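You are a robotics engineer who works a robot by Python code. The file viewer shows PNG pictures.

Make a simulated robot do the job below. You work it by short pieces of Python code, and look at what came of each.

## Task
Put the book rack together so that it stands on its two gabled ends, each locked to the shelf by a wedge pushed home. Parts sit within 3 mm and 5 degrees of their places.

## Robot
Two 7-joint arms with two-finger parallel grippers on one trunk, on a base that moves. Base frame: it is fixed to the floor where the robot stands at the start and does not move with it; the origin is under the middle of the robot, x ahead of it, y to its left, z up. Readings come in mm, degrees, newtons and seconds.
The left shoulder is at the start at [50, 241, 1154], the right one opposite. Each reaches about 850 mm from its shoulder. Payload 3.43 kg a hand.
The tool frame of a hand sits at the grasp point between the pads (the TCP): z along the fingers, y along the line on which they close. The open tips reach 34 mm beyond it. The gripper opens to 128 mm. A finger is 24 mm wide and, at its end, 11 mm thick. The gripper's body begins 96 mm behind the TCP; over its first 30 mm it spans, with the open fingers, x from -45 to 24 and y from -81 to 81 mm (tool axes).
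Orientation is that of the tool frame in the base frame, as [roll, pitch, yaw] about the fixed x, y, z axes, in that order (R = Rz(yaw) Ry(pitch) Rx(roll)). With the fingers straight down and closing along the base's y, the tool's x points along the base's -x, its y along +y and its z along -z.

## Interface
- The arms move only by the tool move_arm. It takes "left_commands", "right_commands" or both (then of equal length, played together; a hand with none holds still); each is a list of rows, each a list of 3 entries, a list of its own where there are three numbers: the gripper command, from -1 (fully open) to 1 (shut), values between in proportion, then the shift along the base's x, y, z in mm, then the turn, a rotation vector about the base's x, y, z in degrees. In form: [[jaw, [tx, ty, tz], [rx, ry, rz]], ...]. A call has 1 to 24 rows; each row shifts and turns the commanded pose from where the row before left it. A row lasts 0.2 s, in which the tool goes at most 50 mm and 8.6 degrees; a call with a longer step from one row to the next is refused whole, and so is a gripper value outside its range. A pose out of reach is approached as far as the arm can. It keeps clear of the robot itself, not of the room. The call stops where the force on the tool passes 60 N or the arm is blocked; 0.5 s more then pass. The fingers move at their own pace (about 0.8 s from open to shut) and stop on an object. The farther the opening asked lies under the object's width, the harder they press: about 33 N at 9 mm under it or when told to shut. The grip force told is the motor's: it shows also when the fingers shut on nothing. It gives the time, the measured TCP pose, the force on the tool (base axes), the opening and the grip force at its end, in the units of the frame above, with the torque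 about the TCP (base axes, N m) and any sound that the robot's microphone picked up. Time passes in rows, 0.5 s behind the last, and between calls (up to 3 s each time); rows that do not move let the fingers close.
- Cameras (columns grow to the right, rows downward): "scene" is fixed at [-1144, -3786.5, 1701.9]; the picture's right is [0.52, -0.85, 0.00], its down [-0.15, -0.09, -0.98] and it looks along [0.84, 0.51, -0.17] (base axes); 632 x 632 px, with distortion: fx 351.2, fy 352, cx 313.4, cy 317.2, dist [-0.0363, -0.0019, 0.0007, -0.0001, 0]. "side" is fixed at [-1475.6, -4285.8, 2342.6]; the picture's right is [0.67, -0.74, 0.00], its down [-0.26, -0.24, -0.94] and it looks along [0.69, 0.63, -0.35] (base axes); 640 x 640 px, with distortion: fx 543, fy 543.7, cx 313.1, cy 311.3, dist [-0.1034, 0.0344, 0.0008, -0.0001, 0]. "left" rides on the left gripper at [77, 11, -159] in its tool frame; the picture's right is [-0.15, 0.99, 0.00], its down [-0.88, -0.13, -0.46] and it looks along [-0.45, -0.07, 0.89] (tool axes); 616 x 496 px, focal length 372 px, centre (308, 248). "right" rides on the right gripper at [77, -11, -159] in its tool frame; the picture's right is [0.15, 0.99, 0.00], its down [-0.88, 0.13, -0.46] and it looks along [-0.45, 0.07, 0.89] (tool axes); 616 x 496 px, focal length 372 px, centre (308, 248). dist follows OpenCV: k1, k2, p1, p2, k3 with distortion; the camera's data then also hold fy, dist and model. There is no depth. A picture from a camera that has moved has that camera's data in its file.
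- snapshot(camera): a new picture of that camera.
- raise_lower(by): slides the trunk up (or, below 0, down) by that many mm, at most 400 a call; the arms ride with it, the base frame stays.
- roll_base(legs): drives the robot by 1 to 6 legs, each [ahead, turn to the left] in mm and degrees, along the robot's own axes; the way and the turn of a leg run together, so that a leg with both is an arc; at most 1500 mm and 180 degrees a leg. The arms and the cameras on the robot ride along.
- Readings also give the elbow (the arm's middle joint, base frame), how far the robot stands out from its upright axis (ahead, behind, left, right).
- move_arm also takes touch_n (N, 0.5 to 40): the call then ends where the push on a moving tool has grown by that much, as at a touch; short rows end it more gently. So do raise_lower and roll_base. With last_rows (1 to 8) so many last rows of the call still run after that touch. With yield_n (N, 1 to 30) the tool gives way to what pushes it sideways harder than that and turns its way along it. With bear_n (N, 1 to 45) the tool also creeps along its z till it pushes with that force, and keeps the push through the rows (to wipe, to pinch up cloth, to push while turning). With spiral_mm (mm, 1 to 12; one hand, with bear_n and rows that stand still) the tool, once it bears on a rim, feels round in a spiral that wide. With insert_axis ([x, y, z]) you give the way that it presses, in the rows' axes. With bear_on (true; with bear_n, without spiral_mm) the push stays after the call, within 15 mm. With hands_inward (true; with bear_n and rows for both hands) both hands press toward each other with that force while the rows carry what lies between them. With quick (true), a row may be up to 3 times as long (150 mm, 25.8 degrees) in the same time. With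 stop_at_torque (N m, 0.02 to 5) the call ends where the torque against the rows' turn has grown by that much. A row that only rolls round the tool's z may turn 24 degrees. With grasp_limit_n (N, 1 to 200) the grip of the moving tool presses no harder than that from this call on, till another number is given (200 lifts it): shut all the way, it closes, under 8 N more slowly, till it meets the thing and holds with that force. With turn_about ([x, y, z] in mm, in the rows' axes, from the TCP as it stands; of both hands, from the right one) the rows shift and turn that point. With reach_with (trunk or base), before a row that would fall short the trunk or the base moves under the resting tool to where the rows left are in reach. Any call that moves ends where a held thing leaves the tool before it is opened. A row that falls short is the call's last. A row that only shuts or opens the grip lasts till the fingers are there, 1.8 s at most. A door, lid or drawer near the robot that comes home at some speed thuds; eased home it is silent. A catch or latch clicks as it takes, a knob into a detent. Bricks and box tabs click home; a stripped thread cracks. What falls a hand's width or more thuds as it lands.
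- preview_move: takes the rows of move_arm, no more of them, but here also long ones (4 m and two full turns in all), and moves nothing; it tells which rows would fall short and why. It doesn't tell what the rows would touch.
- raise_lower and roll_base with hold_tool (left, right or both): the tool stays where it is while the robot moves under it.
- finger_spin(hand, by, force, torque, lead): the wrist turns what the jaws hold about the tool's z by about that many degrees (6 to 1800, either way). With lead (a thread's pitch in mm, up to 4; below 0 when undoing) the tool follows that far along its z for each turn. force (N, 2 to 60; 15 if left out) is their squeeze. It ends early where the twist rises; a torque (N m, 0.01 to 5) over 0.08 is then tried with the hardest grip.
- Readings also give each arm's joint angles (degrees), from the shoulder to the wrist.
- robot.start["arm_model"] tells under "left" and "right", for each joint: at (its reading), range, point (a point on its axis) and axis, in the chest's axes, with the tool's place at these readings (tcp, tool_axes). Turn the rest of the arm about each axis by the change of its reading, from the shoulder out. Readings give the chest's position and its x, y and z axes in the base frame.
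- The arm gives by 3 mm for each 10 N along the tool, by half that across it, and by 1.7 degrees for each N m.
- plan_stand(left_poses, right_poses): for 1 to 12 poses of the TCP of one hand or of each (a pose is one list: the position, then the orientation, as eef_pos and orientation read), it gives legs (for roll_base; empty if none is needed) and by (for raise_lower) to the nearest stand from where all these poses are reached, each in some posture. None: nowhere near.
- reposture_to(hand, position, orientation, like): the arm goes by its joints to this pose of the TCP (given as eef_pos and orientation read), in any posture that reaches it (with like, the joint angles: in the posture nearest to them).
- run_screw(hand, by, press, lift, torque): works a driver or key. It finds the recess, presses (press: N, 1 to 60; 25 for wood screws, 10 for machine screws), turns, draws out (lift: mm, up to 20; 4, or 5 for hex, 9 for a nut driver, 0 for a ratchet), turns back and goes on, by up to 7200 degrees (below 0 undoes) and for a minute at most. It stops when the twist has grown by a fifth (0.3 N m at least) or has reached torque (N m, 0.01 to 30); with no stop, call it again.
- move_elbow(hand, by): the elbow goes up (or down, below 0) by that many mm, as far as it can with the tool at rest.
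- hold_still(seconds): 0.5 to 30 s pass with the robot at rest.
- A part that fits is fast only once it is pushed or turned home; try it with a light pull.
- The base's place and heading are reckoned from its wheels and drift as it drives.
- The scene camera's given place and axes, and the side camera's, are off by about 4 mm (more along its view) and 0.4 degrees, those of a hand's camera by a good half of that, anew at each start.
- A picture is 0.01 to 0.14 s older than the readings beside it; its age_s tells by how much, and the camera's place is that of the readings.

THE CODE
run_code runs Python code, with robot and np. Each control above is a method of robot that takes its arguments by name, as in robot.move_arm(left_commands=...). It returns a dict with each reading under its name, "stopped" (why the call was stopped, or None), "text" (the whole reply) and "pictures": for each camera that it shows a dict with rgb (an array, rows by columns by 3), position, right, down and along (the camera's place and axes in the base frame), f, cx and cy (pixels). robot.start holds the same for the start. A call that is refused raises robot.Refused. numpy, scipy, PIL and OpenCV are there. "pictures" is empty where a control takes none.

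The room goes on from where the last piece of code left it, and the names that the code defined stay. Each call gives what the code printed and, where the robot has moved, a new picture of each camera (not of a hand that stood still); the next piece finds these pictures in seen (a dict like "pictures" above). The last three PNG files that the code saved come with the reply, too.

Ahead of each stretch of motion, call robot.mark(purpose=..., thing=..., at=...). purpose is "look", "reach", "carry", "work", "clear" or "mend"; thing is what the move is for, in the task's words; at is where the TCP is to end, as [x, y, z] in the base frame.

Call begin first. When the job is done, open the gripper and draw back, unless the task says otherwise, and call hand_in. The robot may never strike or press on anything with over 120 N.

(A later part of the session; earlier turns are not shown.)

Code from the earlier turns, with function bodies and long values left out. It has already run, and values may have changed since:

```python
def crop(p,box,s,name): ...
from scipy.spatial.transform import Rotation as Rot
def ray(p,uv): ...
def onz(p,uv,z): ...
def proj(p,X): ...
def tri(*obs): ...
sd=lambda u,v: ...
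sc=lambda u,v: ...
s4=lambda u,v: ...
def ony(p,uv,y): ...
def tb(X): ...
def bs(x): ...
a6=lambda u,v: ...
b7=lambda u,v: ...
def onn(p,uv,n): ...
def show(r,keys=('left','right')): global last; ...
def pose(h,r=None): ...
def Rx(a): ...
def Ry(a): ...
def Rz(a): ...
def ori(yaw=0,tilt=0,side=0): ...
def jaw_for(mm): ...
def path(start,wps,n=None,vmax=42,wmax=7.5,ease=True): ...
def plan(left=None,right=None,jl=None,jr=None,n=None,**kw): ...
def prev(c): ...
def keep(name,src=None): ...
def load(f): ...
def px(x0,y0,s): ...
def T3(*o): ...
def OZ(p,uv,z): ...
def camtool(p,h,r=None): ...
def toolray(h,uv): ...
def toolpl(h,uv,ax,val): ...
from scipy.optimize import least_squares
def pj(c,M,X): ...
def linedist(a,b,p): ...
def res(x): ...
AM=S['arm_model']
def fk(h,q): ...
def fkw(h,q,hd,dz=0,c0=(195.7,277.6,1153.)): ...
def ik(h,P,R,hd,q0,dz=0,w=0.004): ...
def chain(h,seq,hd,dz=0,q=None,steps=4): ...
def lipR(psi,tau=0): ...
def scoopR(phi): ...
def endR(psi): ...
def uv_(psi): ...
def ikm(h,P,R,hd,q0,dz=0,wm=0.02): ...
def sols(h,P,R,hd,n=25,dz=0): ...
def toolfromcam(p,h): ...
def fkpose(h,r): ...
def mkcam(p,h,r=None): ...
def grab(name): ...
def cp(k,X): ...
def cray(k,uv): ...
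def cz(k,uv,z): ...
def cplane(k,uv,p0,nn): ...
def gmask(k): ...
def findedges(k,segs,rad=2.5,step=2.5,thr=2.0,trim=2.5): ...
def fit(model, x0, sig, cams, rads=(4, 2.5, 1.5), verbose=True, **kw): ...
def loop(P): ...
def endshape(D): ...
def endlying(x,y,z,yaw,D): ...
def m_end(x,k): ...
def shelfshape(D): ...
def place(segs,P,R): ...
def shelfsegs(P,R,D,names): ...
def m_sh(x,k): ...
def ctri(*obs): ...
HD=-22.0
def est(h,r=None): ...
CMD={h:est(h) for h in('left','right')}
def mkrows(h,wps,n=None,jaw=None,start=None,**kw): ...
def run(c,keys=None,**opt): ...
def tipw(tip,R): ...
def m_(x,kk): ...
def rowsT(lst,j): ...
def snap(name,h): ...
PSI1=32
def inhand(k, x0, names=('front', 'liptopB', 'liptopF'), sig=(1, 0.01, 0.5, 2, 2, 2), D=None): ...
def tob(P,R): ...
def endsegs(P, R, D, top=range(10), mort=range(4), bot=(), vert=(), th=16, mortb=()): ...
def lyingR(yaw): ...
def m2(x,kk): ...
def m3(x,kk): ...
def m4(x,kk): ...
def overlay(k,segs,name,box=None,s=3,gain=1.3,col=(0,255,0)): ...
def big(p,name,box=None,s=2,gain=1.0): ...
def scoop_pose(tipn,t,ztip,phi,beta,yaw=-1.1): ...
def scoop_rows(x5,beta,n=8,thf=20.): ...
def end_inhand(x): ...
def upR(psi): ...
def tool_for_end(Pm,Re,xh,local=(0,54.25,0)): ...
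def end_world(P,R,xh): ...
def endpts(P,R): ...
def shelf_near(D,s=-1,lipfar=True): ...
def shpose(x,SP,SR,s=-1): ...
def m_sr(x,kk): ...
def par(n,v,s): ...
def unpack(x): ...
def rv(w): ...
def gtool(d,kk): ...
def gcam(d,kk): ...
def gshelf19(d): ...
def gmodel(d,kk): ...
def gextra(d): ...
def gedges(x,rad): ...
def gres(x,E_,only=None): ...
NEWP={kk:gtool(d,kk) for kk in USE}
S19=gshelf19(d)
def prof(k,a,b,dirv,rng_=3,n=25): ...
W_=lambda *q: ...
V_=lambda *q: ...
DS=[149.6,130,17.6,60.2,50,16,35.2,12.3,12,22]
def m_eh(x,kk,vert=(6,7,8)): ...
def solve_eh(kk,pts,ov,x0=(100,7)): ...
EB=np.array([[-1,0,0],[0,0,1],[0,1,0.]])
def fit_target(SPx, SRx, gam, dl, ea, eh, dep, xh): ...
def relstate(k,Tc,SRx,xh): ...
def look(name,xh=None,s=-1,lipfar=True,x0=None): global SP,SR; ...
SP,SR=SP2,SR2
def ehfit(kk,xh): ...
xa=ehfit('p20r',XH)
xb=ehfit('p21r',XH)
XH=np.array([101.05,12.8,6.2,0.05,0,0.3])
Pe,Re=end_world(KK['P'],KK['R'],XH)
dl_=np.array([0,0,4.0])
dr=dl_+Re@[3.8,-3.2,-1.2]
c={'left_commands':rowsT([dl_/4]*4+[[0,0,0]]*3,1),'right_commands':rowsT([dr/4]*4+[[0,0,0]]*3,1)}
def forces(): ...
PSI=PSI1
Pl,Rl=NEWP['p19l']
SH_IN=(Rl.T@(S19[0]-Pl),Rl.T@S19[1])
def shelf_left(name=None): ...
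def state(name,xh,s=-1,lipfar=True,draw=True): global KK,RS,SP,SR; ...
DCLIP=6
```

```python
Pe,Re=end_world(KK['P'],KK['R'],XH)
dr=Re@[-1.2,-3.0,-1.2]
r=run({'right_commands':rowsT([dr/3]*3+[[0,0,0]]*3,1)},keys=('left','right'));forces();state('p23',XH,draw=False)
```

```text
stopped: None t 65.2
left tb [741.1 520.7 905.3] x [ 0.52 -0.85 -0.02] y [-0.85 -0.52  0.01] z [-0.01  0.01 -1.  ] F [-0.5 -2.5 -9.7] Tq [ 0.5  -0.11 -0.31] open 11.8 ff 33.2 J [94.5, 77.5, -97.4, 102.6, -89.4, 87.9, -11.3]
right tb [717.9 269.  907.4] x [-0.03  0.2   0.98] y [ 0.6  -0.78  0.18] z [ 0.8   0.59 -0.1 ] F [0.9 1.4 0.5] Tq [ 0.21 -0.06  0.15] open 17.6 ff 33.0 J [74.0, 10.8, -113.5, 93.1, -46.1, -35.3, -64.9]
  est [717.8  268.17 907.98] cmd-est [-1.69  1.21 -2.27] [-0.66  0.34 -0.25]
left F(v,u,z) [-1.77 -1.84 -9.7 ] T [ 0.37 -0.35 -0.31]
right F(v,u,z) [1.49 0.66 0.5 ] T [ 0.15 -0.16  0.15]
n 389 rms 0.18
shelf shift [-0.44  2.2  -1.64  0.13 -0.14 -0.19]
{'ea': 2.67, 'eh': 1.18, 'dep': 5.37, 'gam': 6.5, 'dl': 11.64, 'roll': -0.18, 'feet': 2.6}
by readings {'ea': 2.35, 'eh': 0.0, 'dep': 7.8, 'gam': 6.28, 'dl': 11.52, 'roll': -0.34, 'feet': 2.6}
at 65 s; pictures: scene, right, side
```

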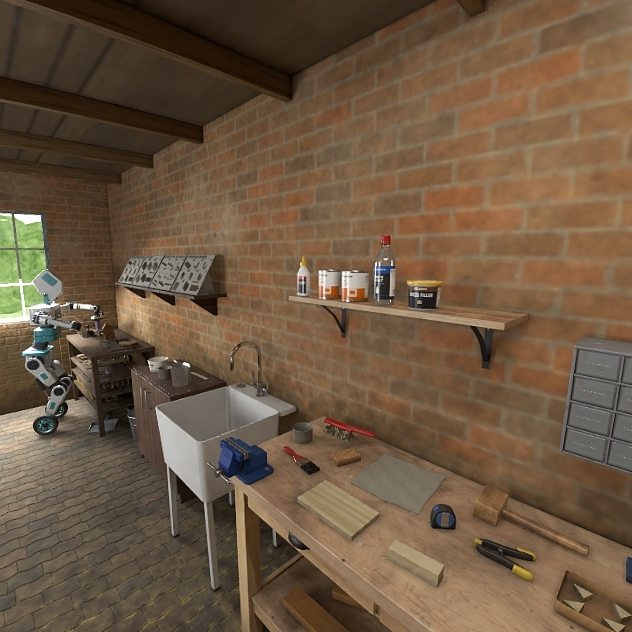

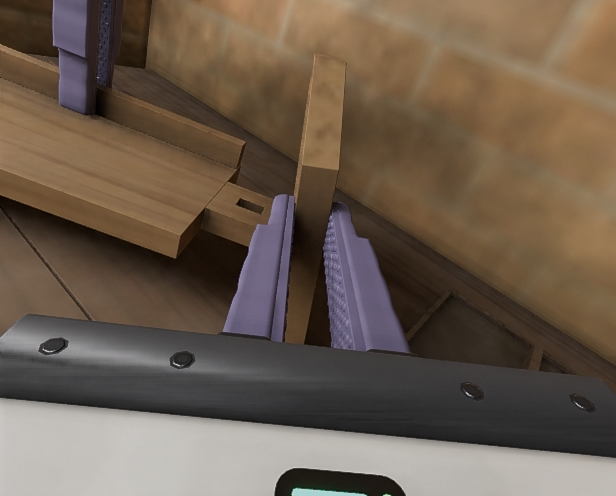

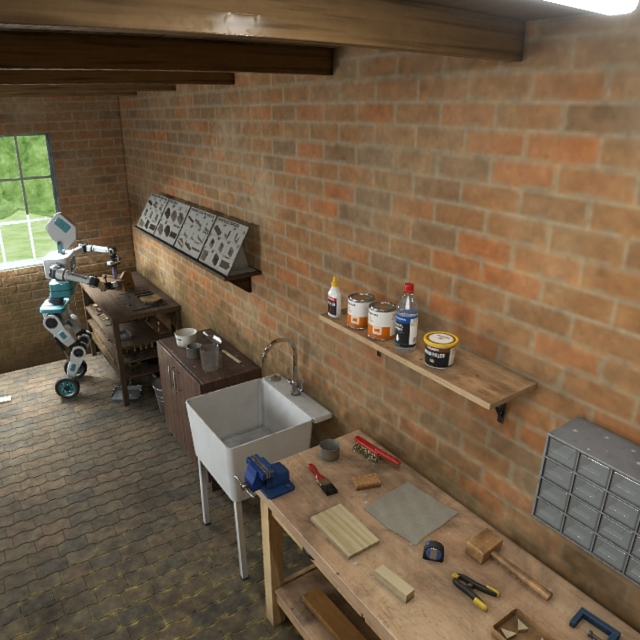

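```python
def turn_rows(h,pivot,Rd,shift,n,j=1,cur=None):
    P,R=cur or est(h);w=Rot.from_matrix(Rd).as_rotvec(degrees=True);out=[];pp=P
    for i in range(1,n+1):
        p=pivot+rv(w*i/n)@(P-pivot)+np.array(shift)*i/n;out.append((p-pp,w/n));pp=p
    return rowsT(out,j)
Pe,Re=end_world(KK['P'],KK['R'],XH);Mc=Pe+Re@[-25.25,63.5,0]
Rt=SR@Rz(2.5)@Rx(-2)@EB
rows=turn_rows('right',Mc,Rt@Re.T,SR@[-0.3,1.0,1.6],6,cur=(KK['P'],KK['R']))+rowsT([[0,0,0]]*2,1)
r=run({'right_commands':rows},keys=('left','right'),touch_n=5);forces();state('p24',XH,draw=False)
```

```text
stopped: None t 67.0
left tb [740.7 521.1 905.7] x [ 0.52 -0.85 -0.02] y [-0.85 -0.52  0.01] z [-0.02  0.01 -1.  ] F [-1.9 -0.5 -7.9] Tq [ 0.4  -0.12 -0.43] open 11.8 ff 32.7 J [94.4, 77.7, -97.4, 102.6, -89.3, 87.6, -11.7]
right tb [716.  269.4 907.3] x [0.08 0.08 0.99] y [ 0.55 -0.84  0.02] z [ 0.83  0.54 -0.11] F [ 3.2  0.1 -0.7] Tq [-0.03 -0.06 -0.17] open 17.6 ff 33.0 J [72.8, 10.1, -112.5, 94.7, -39.9, -39.1, -62.1]
  est [715.78 269.41 907.52] cmd-est [-1.49  1.84 -0.47] [-0.3   0.31  0.08]
left F(v,u,z) [-1.9   0.63 -7.9 ] T [ 0.28 -0.31 -0.43]
right F(v,u,z) [ 2.75 -1.55 -0.7 ] T [-0.05 -0.03 -0.17]
n 384 rms 0.2
shelf shift [-0.58  1.39 -2.32  0.34 -0.09 -0.31]
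{'ea': 2.43, 'eh': 0.26, 'dep': 5.38, 'gam': 2.62, 'dl': 2.28, 'roll': 0.03, 'feet': 1.8}
by readings {'ea': 1.73, 'eh': -2.15, 'dep': 6.69, 'gam': 2.3, 'dl': 1.95, 'roll': -0.08, 'feet': 1.8}
at 67 s; pictures: scene, right, side
```

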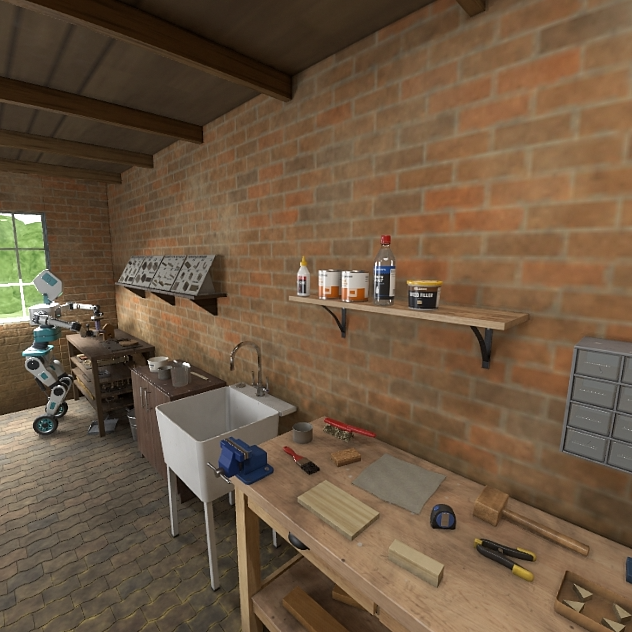

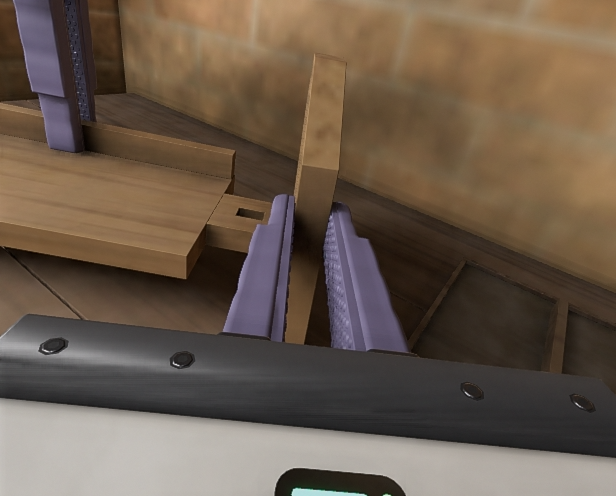

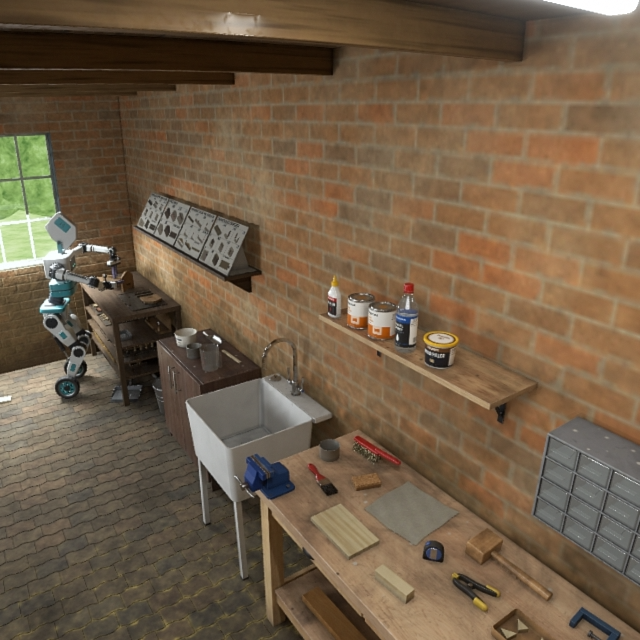

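```python
SRu=S19[1]
Pe,Re=end_world(KK['P'],KK['R'],XH);Mc=Pe+Re@[-25.25,54,0]
rows=turn_rows('right',Mc,SRu@EB@Re.T,SRu@[2.5,4.0,2.4],3,cur=(KK['P'],KK['R']))+rowsT([SRu@[0,5,0]]*7+[[0,0,0]]*2,1)
r=run({'right_commands':rows},keys=('left','right'),touch_n=8);forces();state('p25',XH)
```

```text
stopped: None t 69.6
left tb [740.7 521.  906.2] x [ 0.52 -0.85 -0.01] y [-0.85 -0.52  0.01] z [-0.01 -0.   -1.  ] F [-2.8 -0.4 -6.5] Tq [ 0.08 -0.24 -0.35] open 11.8 ff 33.5 J [94.4, 78.0, -97.4, 102.7, -89.1, 87.3, -11.7]
right tb [695.4 305.4 910.1] x [0.1  0.06 0.99] y [ 0.53 -0.85 -0.  ] z [ 0.84  0.53 -0.11] F [ 1.4  0.  -2. ] Tq [-0.11  0.11 -0.13] open 17.6 ff 33.6 J [71.6, 5.4, -112.7, 97.3, -33.8, -46.3, -67.5]
  est [694.8  305.62 910.47] cmd-est [-0.33  1.78 -1.  ] [-0.23  0.26 -0.19]
left F(v,u,z) [-2.56  1.17 -6.5 ] T [-0.06 -0.24 -0.35]
right F(v,u,z) [ 1.23 -0.73 -2.  ] T [-0.03  0.15 -0.13]
n 277 rms 0.21
shelf shift [ 0.04  0.01 -1.97  0.26 -0.1  -0.22]
{'ea': 3.36, 'eh': 0.18, 'dep': 46.53, 'gam': 1.04, 'dl': 0.44, 'roll': 0.02, 'feet': 4.2}
by readings {'ea': 3.27, 'eh': -1.88, 'dep': 46.43, 'gam': 0.83, 'dl': 0.18, 'roll': -0.08, 'feet': 4.2}
at 70 s; pictures: scene, right, side, a.png
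```

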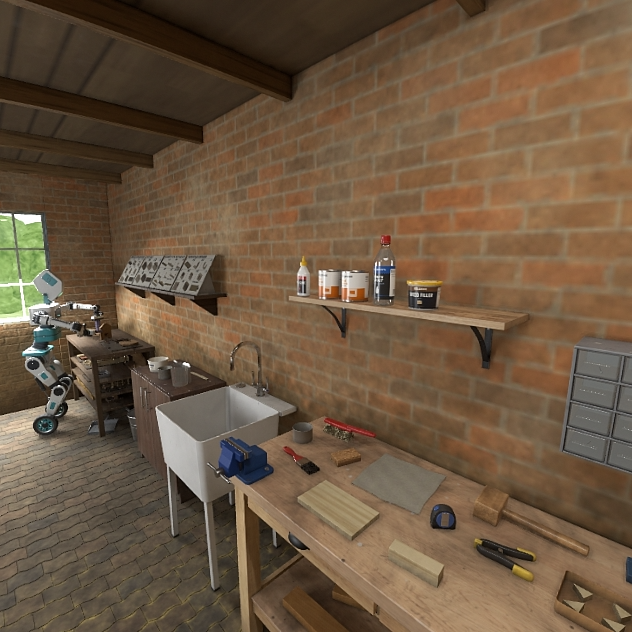

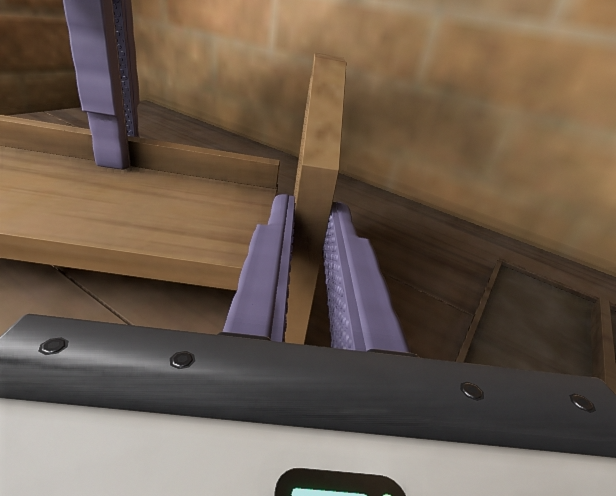

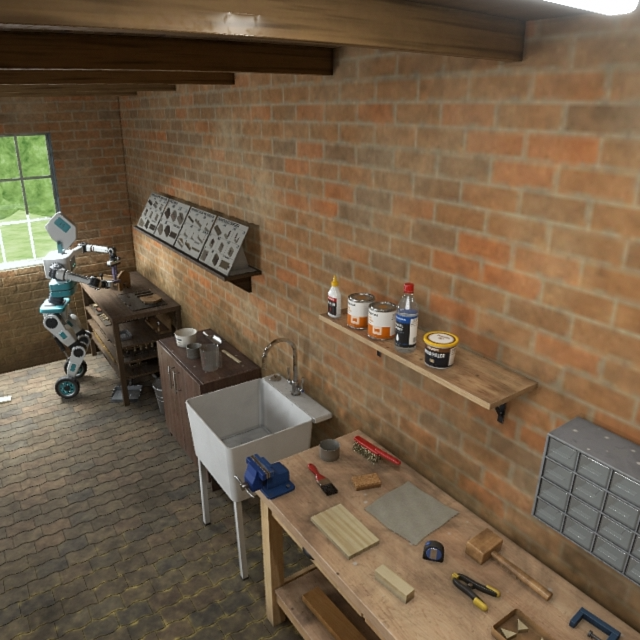

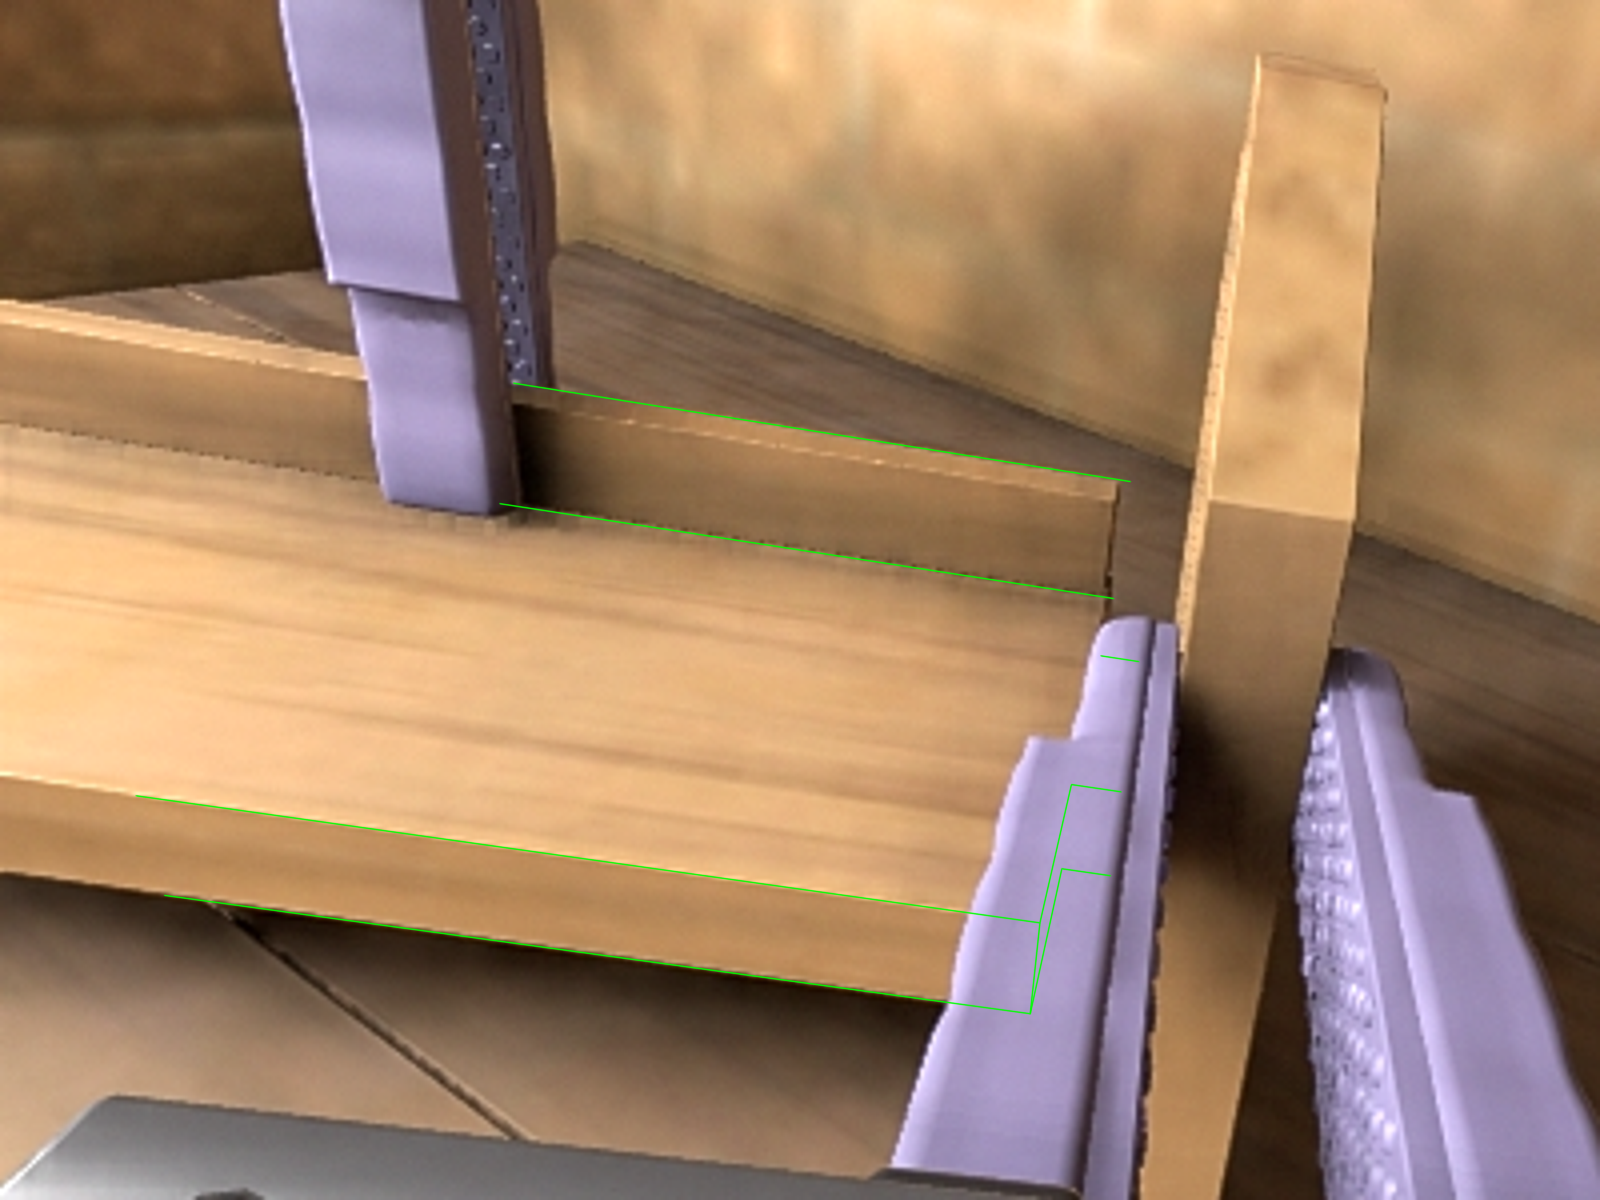

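```python
rows=rowsT([SRu@[1.2,4,0.4],SRu@[1.0,4,0.2],SRu@[0,3,0]]+[SRu@[0,2,0]]*7,1)
r=run({'right_commands':rows},keys=('left','right'),touch_n=6);forces();state('p26',XH)
big(KK,'b.png',(220,100,380,260),7,1.8)
```

```text
stopped: stopped in row 10 (right hand): the force on the tool changed by as much as was asked; the commanded pose now lies on the row's line, as far along as the tool got t 72.1
left tb [741.4 523.1 906. ] x [ 0.52 -0.85 -0.01] y [-0.85 -0.52  0.02] z [-0.02 -0.01 -1.  ] F [-0.5 -0.1 -6.2] Tq [ 0.11 -0.26 -0.04] open 11.8 ff 32.8 J [94.3, 78.3, -97.3, 102.4, -88.9, 87.2, -12.3]
right tb [687.3 322.8 911.9] x [0.1  0.06 0.99] y [ 0.52 -0.85 -0.  ] z [ 0.85  0.52 -0.12] F [ 0.4  0.1 -2.8] Tq [-0.15  0.11 -0.1 ] open 17.6 ff 33.0 J [71.0, 2.9, -112.7, 97.6, -31.3, -49.1, -70.0]
  est [686.88 322.47 911.38] cmd-est [0. 0. 0.] [0. 0. 0.]
["stopped in row 10 (right hand): the force on the tool changed by as much as was asked; the commanded pose now lies on the row's line, as far along as the tool got"]
left F(v,u,z) [-0.47  0.16 -6.2 ] T [-0.04 -0.28 -0.04]
right F(v,u,z) [ 0.38 -0.13 -2.8 ] T [-0.07  0.17 -0.1 ]
n 248 rms 0.19
shelf shift [ 0.19  0.01 -1.85  0.22 -0.06 -0.18]
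{'ea': 3.3, 'eh': 0.35, 'dep': 62.68, 'gam': 0.47, 'dl': 0.52, 'roll': 0.1, 'feet': 4.1}
by readings {'ea': 3.4, 'eh': -1.59, 'dep': 62.6, 'gam': 0.29, 'dl': 0.3, 'roll': 0.04, 'feet': 4.1}
at 72 s; pictures: scene, right, side, a.png, b.png
```

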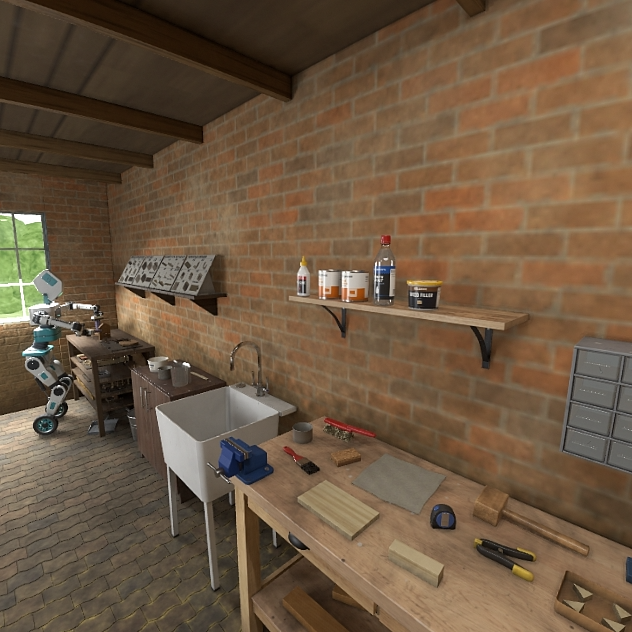

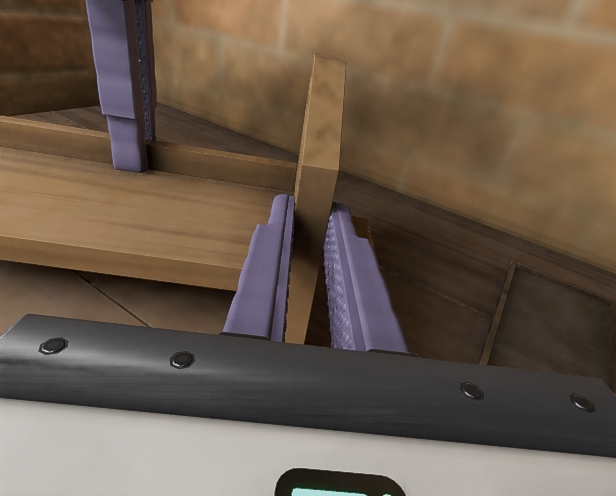

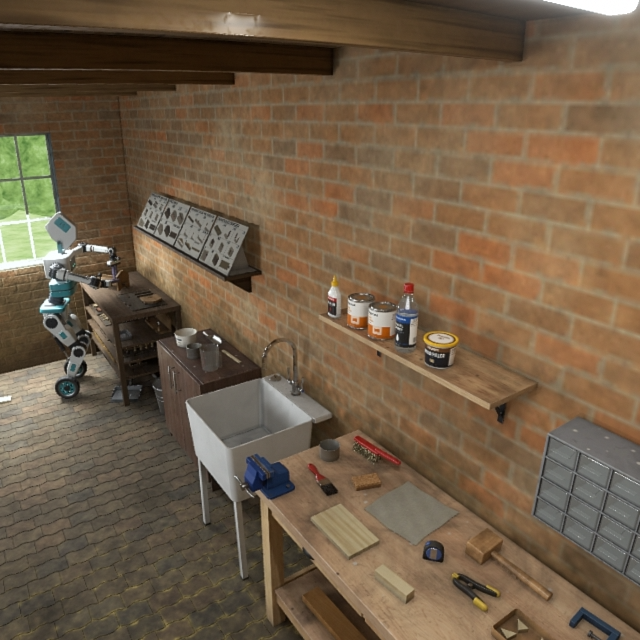

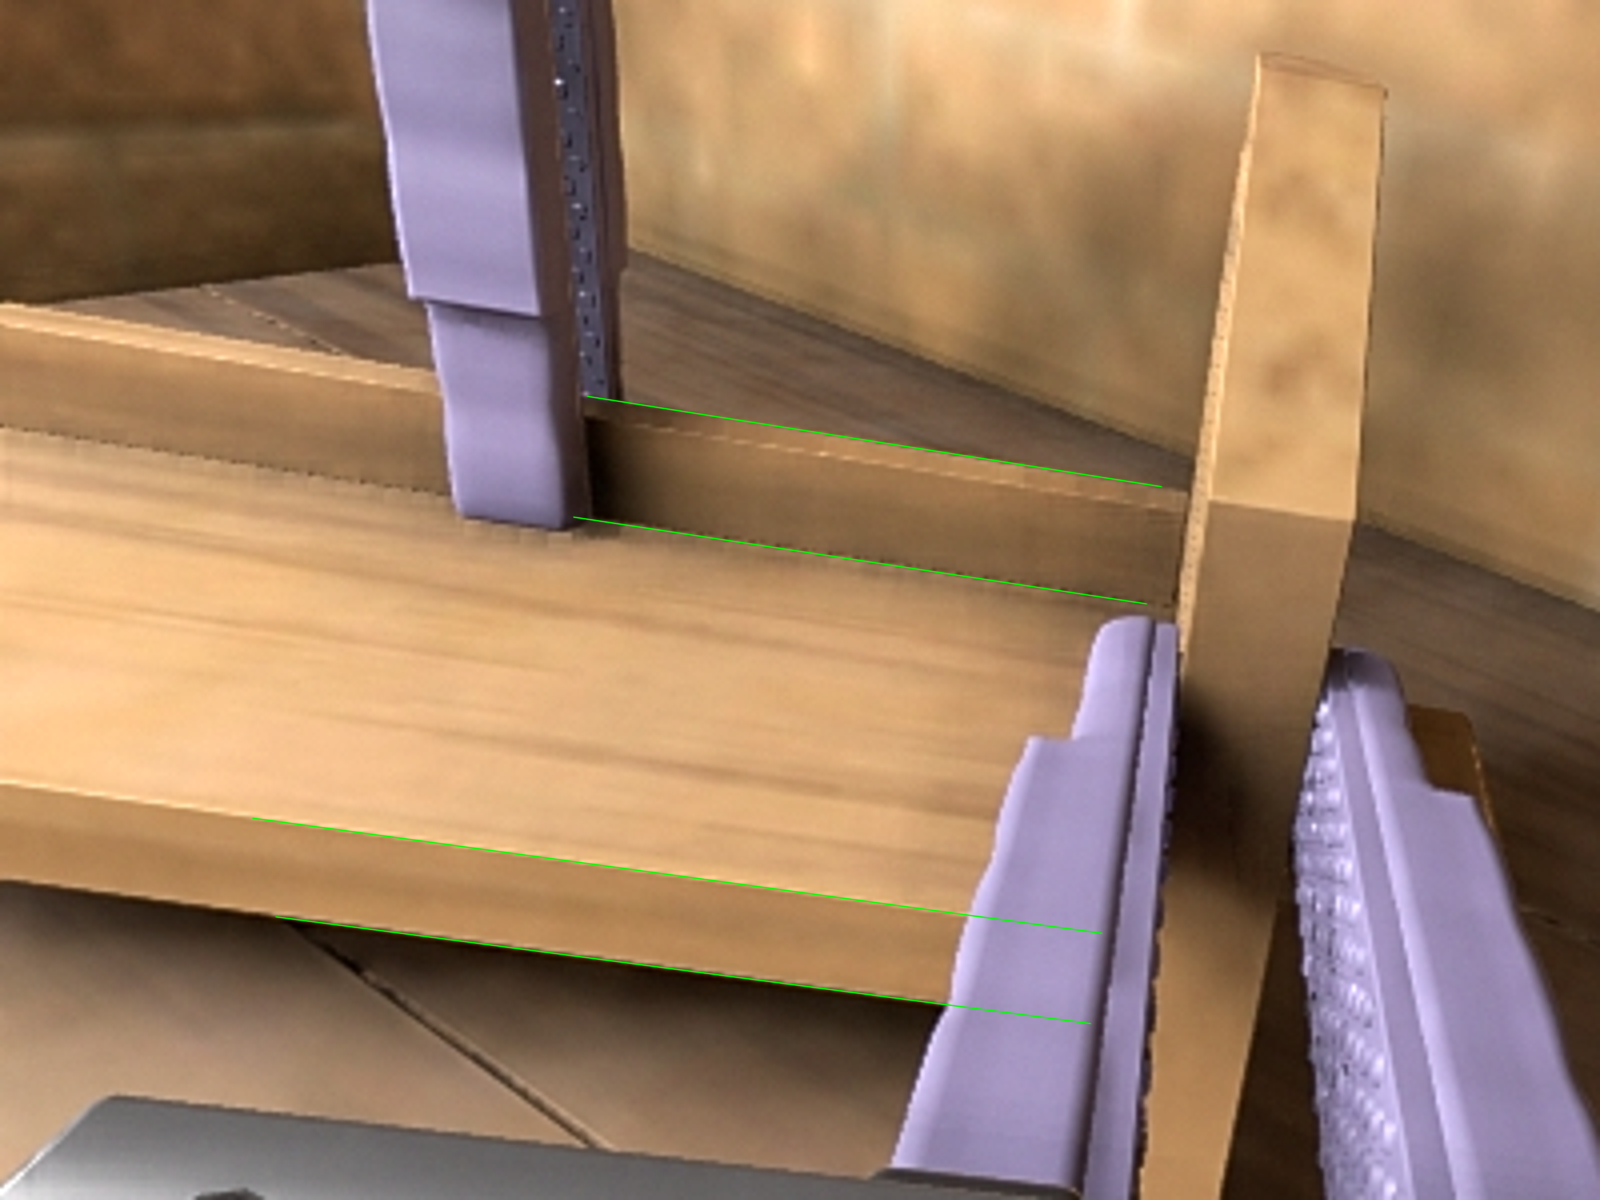

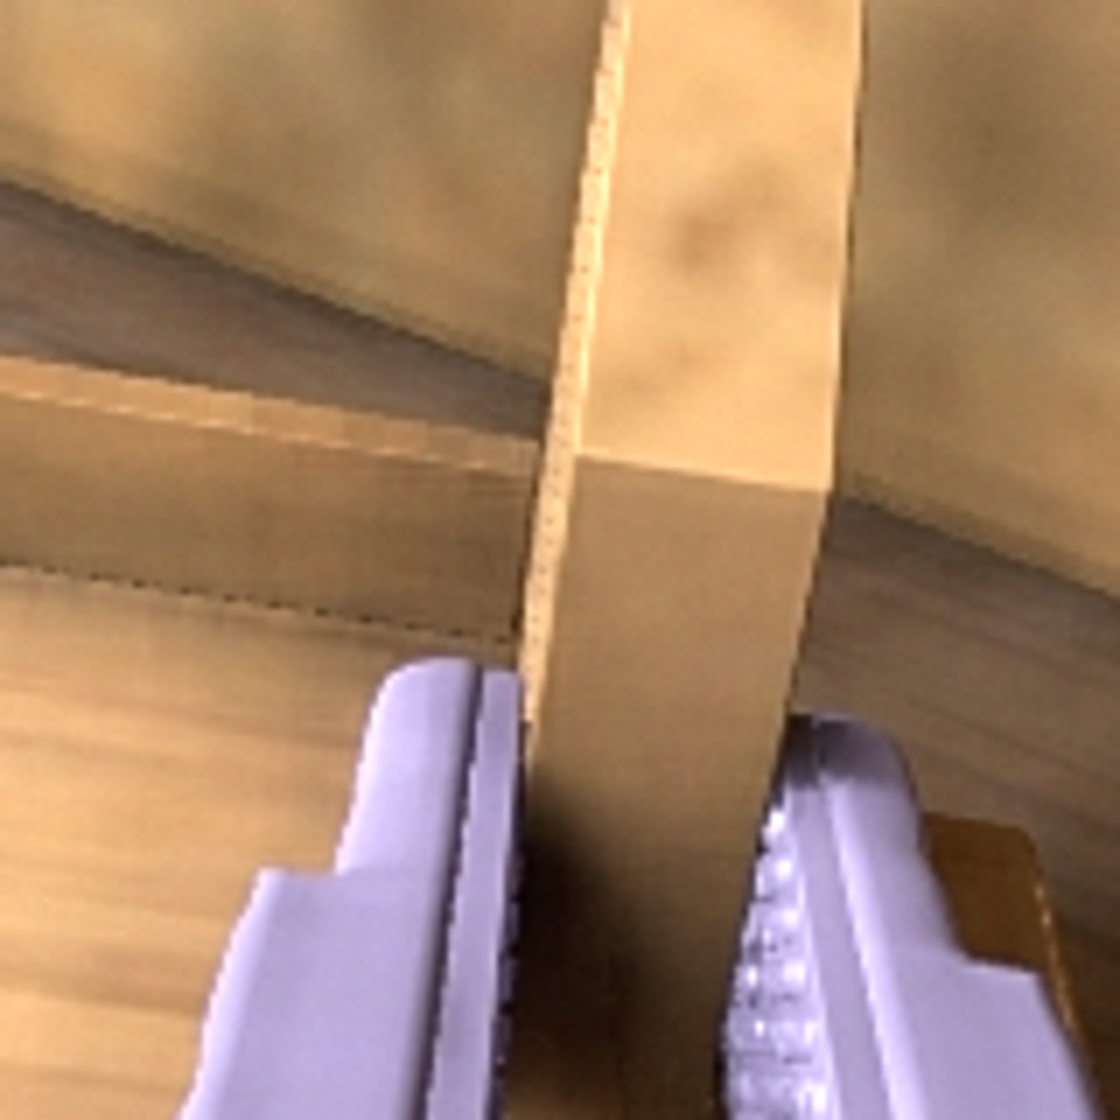

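```python
SH_IN=(SH_IN[0]+SH_IN[1]@[0,2.4,0],SH_IN[1]);G_=16
def ikc(h,P,R,q0,ez=None,dz=0):
    lo,hi=np.array(AM[h]['range']).T;lo=lo-[0,0,0,0,0,0,60];hi=hi+[0,0,0,0,0,0,60]
    def f(q):
        p,r,pts=fkw(h,q,HD,dz,c0=tb(last['chest position']))
        return np.r_[p-P,5*Rot.from_matrix(r@R.T).as_rotvec(degrees=True),0.002*(q-q0),0.05*(q[2]-(ez if ez is not None else -98))]
    s=least_squares(f,np.clip(q0,lo+1,hi-1),bounds=(lo,hi),max_nfev=60);return s.x,np.linalg.norm(s.fun[:6])
def chain(h,seq,q=None,steps=5,ez=None):
    q=np.array(last[h+'_joint angles']) if q is None else q
    p,r,_=fkw(h,q,HD,0,c0=tb(last['chest position']))
    for nm,P,R in seq:
        Ps,Rs,_,_=path((p,r),[(P,R)],steps,ease=False)
        for a,b in zip(Ps[1:],Rs[1:]): q,e=ikc(h,a,b,q,ez)
        p,r=np.array(P,float),R;print(f'{nm:8s} err {e:4.1f}',np.array(P).round(),q.round(),'elb',fkw(h,q,HD,0,c0=tb(last['chest position']))[2][3].round())
    return q
for C2,ps in (([690,440,0],50),([700,420,0],50),([690,430,0],58)):
    C2=np.array(C2,float);u2,v2=uv_(ps);print(C2,ps)
    chain('left',[('mid',C2+[60,-20,905],lipR(-45)),('ph2',C2-59*v2+16*u2+[0,0,903],lipR(ps-180)),('near',C2+183*u2+[0,0,925],lipR(ps-180)),('mid',C2+[0,-40,1060],lipR(-45)),('far',C2-183*u2+[0,0,925],lipR(ps))])
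    chain('right',[('start',C2-230*u2-92*v2+[0,0,912],Rz(5)@endR(ps)@Ry(6))],ez=-105)
```

```text
[690. 440.   0.] 50
mid      err  0.0 [750. 420. 905.] [ 94.  62. -98. 100. -89.  85. -75.] elb [ 582.  668. 1164.]
ph2      err  0.0 [640. 405. 903.] [  94.   69.  -98.  125.  -91.   86. -142.] elb [ 560.  694. 1162.]
near     err  0.0 [550. 558. 925.] [ 102.  111.  -98.  143.  -90.   95. -165.] elb [ 362.  791. 1134.]
mid      err  0.0 [ 690.  400. 1060.] [118.  61. -98. 108. -72. 101. -65.] elb [ 570.  668. 1231.]
far      err  0.0 [830. 322. 925.] [ 95.  38. -98.  70. -85.  87.  13.] elb [ 635.  551. 1176.]
start    err  0.0 [807. 222. 912.] [  66.    1. -105.   41. -143.  -46.   41.] elb [ 420.  -56. 1027.]
[700. 420.   0.] 50
mid      err  0.0 [760. 400. 905.] [ 94.  58. -98.  97. -88.  85. -75.] elb [ 595.  650. 1165.]
ph2      err  0.0 [650. 385. 903.] [  94.   64.  -98.  122.  -91.   85. -140.] elb [ 576.  676. 1163.]
near     err  0.0 [560. 538. 925.] [ 101.  105.  -98.  143.  -90.   94. -160.] elb [ 393.  787. 1141.]
mid      err  0.0 [ 700.  380. 1060.] [117.  57. -98. 104. -72. 100. -65.] elb [ 582.  650. 1236.]
far      err  0.0 [840. 302. 925.] [ 95.  34. -98.  64. -84.  87.  12.] elb [ 640.  526. 1175.]
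start    err  0.0 [817. 202. 912.] [  66.   -1. -105.   34. -146.  -50.   46.] elb [ 422.  -48. 1027.]
[690. 430.   0.] 58
mid      err  0.0 [750. 410. 905.] [ 94.  61. -98. 100. -89.  85. -74.] elb [ 587.  661. 1165.]
ph2      err  0.0 [645. 388. 903.] [  94.   65.  -98.  123.  -91.   85. -132.] elb [ 573.  679. 1163.]
near     err 15.4 [535. 527. 925.] [  98.  104.  -96.  144.  -87.   94. -150.] elb [ 396.  787. 1145.]
mid      err  0.0 [ 690.  390. 1060.] [117.  59. -98. 107. -72. 101. -64.] elb [ 575.  661. 1234.]
far      err  0.0 [845. 333. 925.] [ 95.  38. -98.  66. -84.  87.  18.] elb [ 636.  548. 1175.]
start    err 20.3 [836. 230. 912.] [  65.  -15. -104.    8. -157.  -63.   59.] elb [ 434.   30. 1025.]
at 72 s; pictures: none, as the robot has not moved
```

```python
P,R=CMD['right'];u,v=uv_(PSI1)
robot.mark(purpose='clear',thing='gabled end',at=bs(P-32*v).round().tolist())
w1_=(P-34*v+[0,0,3],R)
rows=[[jaw_for(45),[0,0,0],[0,0,0]]]*2+mkrows('right',[w1_],3,jaw_for(45))
r=run({'right_commands':rows},keys=('left','right'));forces()
kq=snap('p27','right');kl=snap('p27','left')
print(inhand('p27l',[0,0,0,0,0,0],names=('front','liptopB'),sig=(1,0.01,0.3,2,2,2))[0],inhand('p26l',[0,0,0,0,0,0],names=('front','liptopB'),sig=(1,0.01,0.3,2,2,2))[0])
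```

```text
stopped: None t 74.6
left tb [741.3 522.8 905.7] x [ 0.52 -0.85 -0.01] y [-0.85 -0.52  0.01] z [-0.02  0.01 -1.  ] F [-0.4  0.5 -8.8] Tq [ 0.56 -0.27 -0.02] open 11.8 ff 33.6 J [94.3, 77.9, -97.4, 102.5, -89.3, 87.6, -11.7]
right tb [659.5 306.  913. ] x [0.1  0.06 0.99] y [ 0.53 -0.85 -0.  ] z [ 0.84  0.52 -0.12] F [-0.6 -0.5  0.3] Tq [ 0.   -0.01 -0.03] open 45.6 ff 0.1 J [70.9, 7.5, -113.8, 104.8, -32.7, -51.7, -71.3]
  est [659.51 305.31 912.66] cmd-est [-1.46 -0.86  1.72] [ 0.03  0.01 -0.38]
left F(v,u,z) [-0.1   0.66 -8.8 ] T [ 0.33 -0.52 -0.02]
right F(v,u,z) [-0.76 -0.06  0.3 ] T [-0.   -0.01 -0.03]
n 243 rms 0.09
n 242 rms 0.09
[ 0.22  0.   -0.01  0.46 -1.44  0.05] [ 0.19  0.   -0.01  0.42 -1.27 -0.04]
at 75 s; pictures: scene, right, side
```

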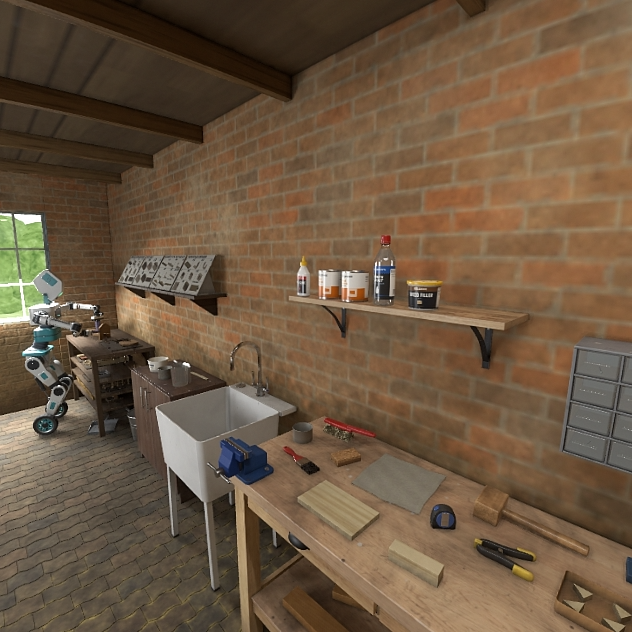

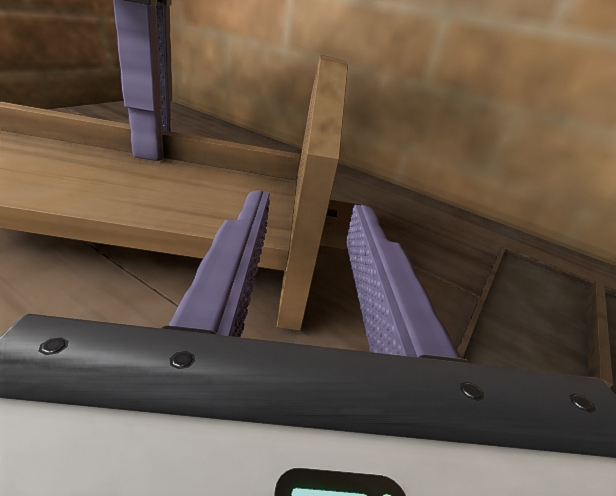

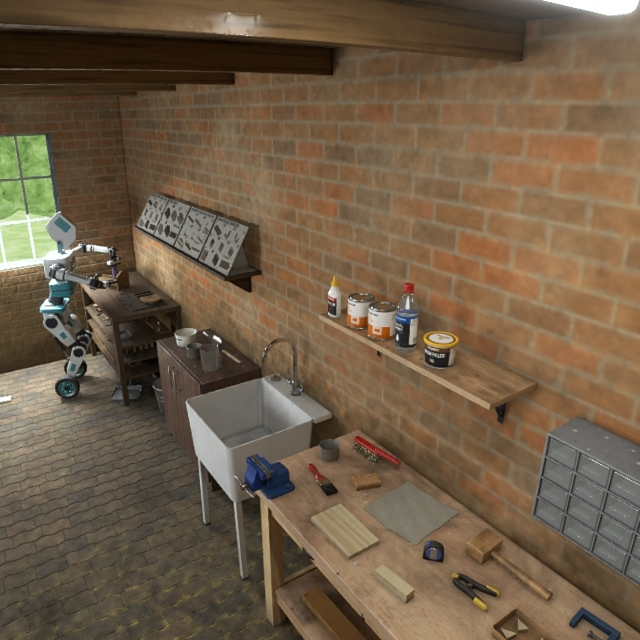

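```python
i19=inhand('p19l',[0,0,0,0,0,0],names=('front','liptopB'),sig=(1,0.01,0.3,2,2,2))[0];print(i19)
PSI2=48;C2=np.array([672,468,0.])
Pl,Rl=est('left');CMD['left']=(Pl,Rl);CMD['right']=est('right')
SPc,SRc=Pl+Rl@SH_IN[0],Rl@SH_IN[1];print(SPc,Rot.from_matrix(SRc).as_euler('xyz',degrees=True))
wl=[]
for s in np.linspace(0,1,9)[1:]:
    yaw=32+(PSI2-180-32)*s;Rs_=Rz(yaw)@Rx(-0.2);Ps_=np.r_[SPc[:2]+(C2[:2]-SPc[:2])*s,SPc[2]+(6 if s<0.9 else 2)]
    Rt=Rs_@SH_IN[1].T;wl.append((Ps_-Rt@SH_IN[0],Rt))
P,R=CMD['right']
wa=scoop_pose(766,-150,856,14,3);wb=scoop_pose(776,-150,824,10.5,3)
wm=(np.array([680,120,965.]),rv(0.5*Rot.from_matrix(wa[1]@R.T).as_rotvec(degrees=True))@R)
w0=(P-70*u+[0,0,22],rv(0.1*Rot.from_matrix(wa[1]@R.T).as_rotvec(degrees=True))@R)
rr=mkrows('right',[w0,wm,wa,wb],None,lambda s:jaw_for(min(128,45+200*max(0,s-0.12))),vmax=38,wmax=7)
rl=[[1.,[0,0,0],[0,0,0]]]*4+mkrows('left',wl,None,1,wmax=7.3)
print(len(rr),len(rl));n=max(len(rr),len(rl))
rr+=[[-1.,[0,0,0],[0,0,0]]]*(n-len(rr));rl+=[[1.,[0,0,0],[0,0,0]]]*(n-len(rl))
c={'left_commands':rl,'right_commands':rr}
def merge(rows,m):
    out=[]
    for i in range(0,len(rows),m):
        R_=np.eye(3);d_=np.zeros(3)
        for j,a,b in rows[i:i+m]: d_+=a;R_=rv(b)@R_
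        out.append([j,d_.tolist(),Rot.from_matrix(R_).as_rotvec(degrees=True).tolist()])
    return out
prev({k_:merge(v_,2) for k_,v_ in c.items()})
```

```text
n 242 rms 0.08
[ 0.2   0.   -0.01 -0.06 -1.31  0.09]
[681.93 505.62 872.61] [ 0.87  0.36 31.48]
18 28
every row is in reach
at 75 s; pictures: scene, side
```

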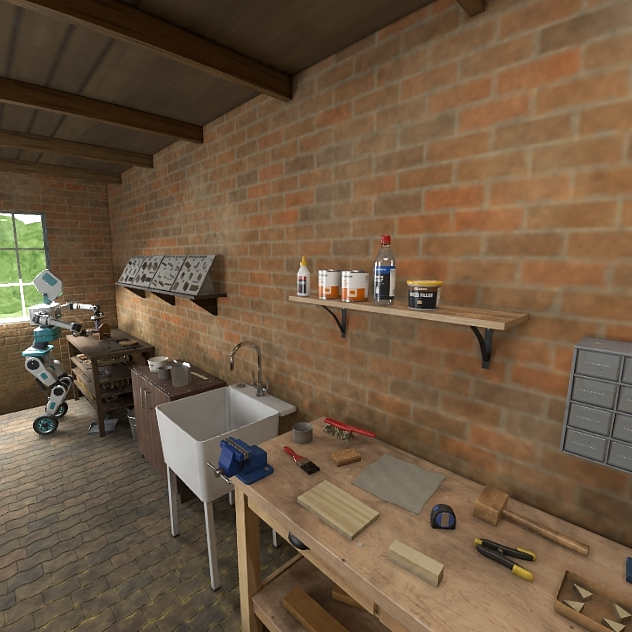

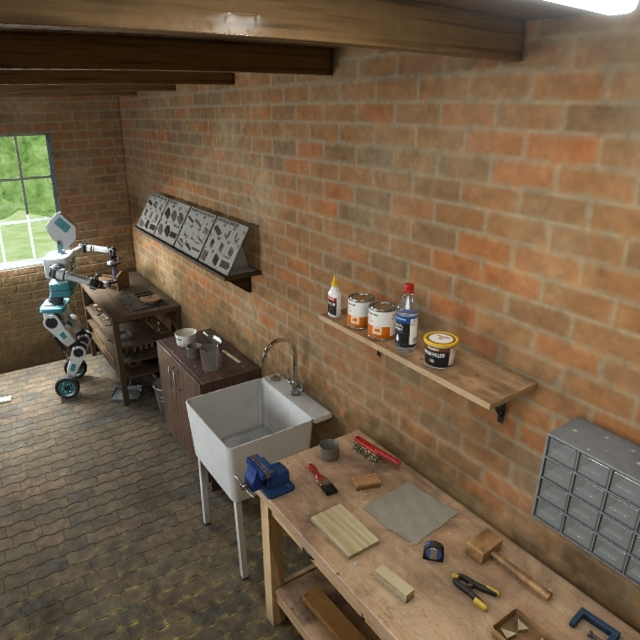

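```python
def upd_inhand(dw):
    global SH_IN
    g=np.array([59,-G_,0.]);p=SH_IN[0]+SH_IN[1]@g;R_=SH_IN[1]@rv(dw);SH_IN=(p-R_@g,R_)
upd_inhand([0.52,-0.13,0]);IH_REF=np.array([0.46,-1.44,0.05])
SPc,SRc=Pl+Rl@SH_IN[0],Rl@SH_IN[1]
wl=[]
for s in np.linspace(0,1,9)[1:]:
    yaw=31.5+(PSI2-180-31.5)*s;Rs_=Rz(yaw);Ps_=np.r_[SPc[:2]+(C2[:2]-SPc[:2])*s,877 if s<0.9 else 873]
    Rt=Rs_@SH_IN[1].T;wl.append((Ps_-Rt@SH_IN[0],Rt))
rl=[[1.,[0,0,0],[0,0,0]]]*3+mkrows('left',wl,21,1)
rr=mkrows('right',[w0,wm,wa,wb],20,lambda s:jaw_for(min(128,45+200*max(0,s-0.12))),vmax=38,wmax=7)+[[-1.,[0,0,0],[0,0,0]]]*4
print(max(np.linalg.norm(x[2]) for x in rl))
robot.mark(purpose='reach',thing='gabled end',at=bs([786,-150,887]).round().tolist())
r=run({'left_commands':rl,'right_commands':rr});PSI=PSI2;forces()
```

```text
8.343
stopped: None t 80.2
left tb [619.4 433.9 906.3] x [-0.74  0.67  0.02] y [0.67 0.74 0.  ] z [-0.01  0.02 -1.  ] F [  0.5   0.6 -11.8] Tq [-0.65  0.08 -0.01] open 11.8 ff 33.1 J [102.1, 75.0, -104.2, 130.4, -88.8, 87.3, -144.7]
right tb [ 758.4 -153.9  902.3] x [ 0.03 -1.   -0.01] y [-0.19  0.01 -0.98] z [ 0.98  0.03 -0.19] F [ 0.6 -0.6 -0.9] Tq [-0.03 -0.11  0.01] open 128.0 ff 0.0 J [50.7, 45.8, -69.5, 87.2, -22.7, -14.3, 0.0]
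  est [620.07 433.03 906.69] cmd-est [ 0.73  1.5  -0.19] [-0.23 -0.68 -0.01]
  est [ 759.16 -154.27  902.38] cmd-est [-0.54  2.96  0.61] [-0.23 -0.23  0.1 ]
left F(v,u,z) [  0.78   0.07 -11.8 ] T [-0.37  0.53 -0.01]
right F(v,u,z) [-0.07 -0.8  -0.9 ] T [-0.1  -0.05  0.01]
at 80 s; pictures: scene, right, left, side
```

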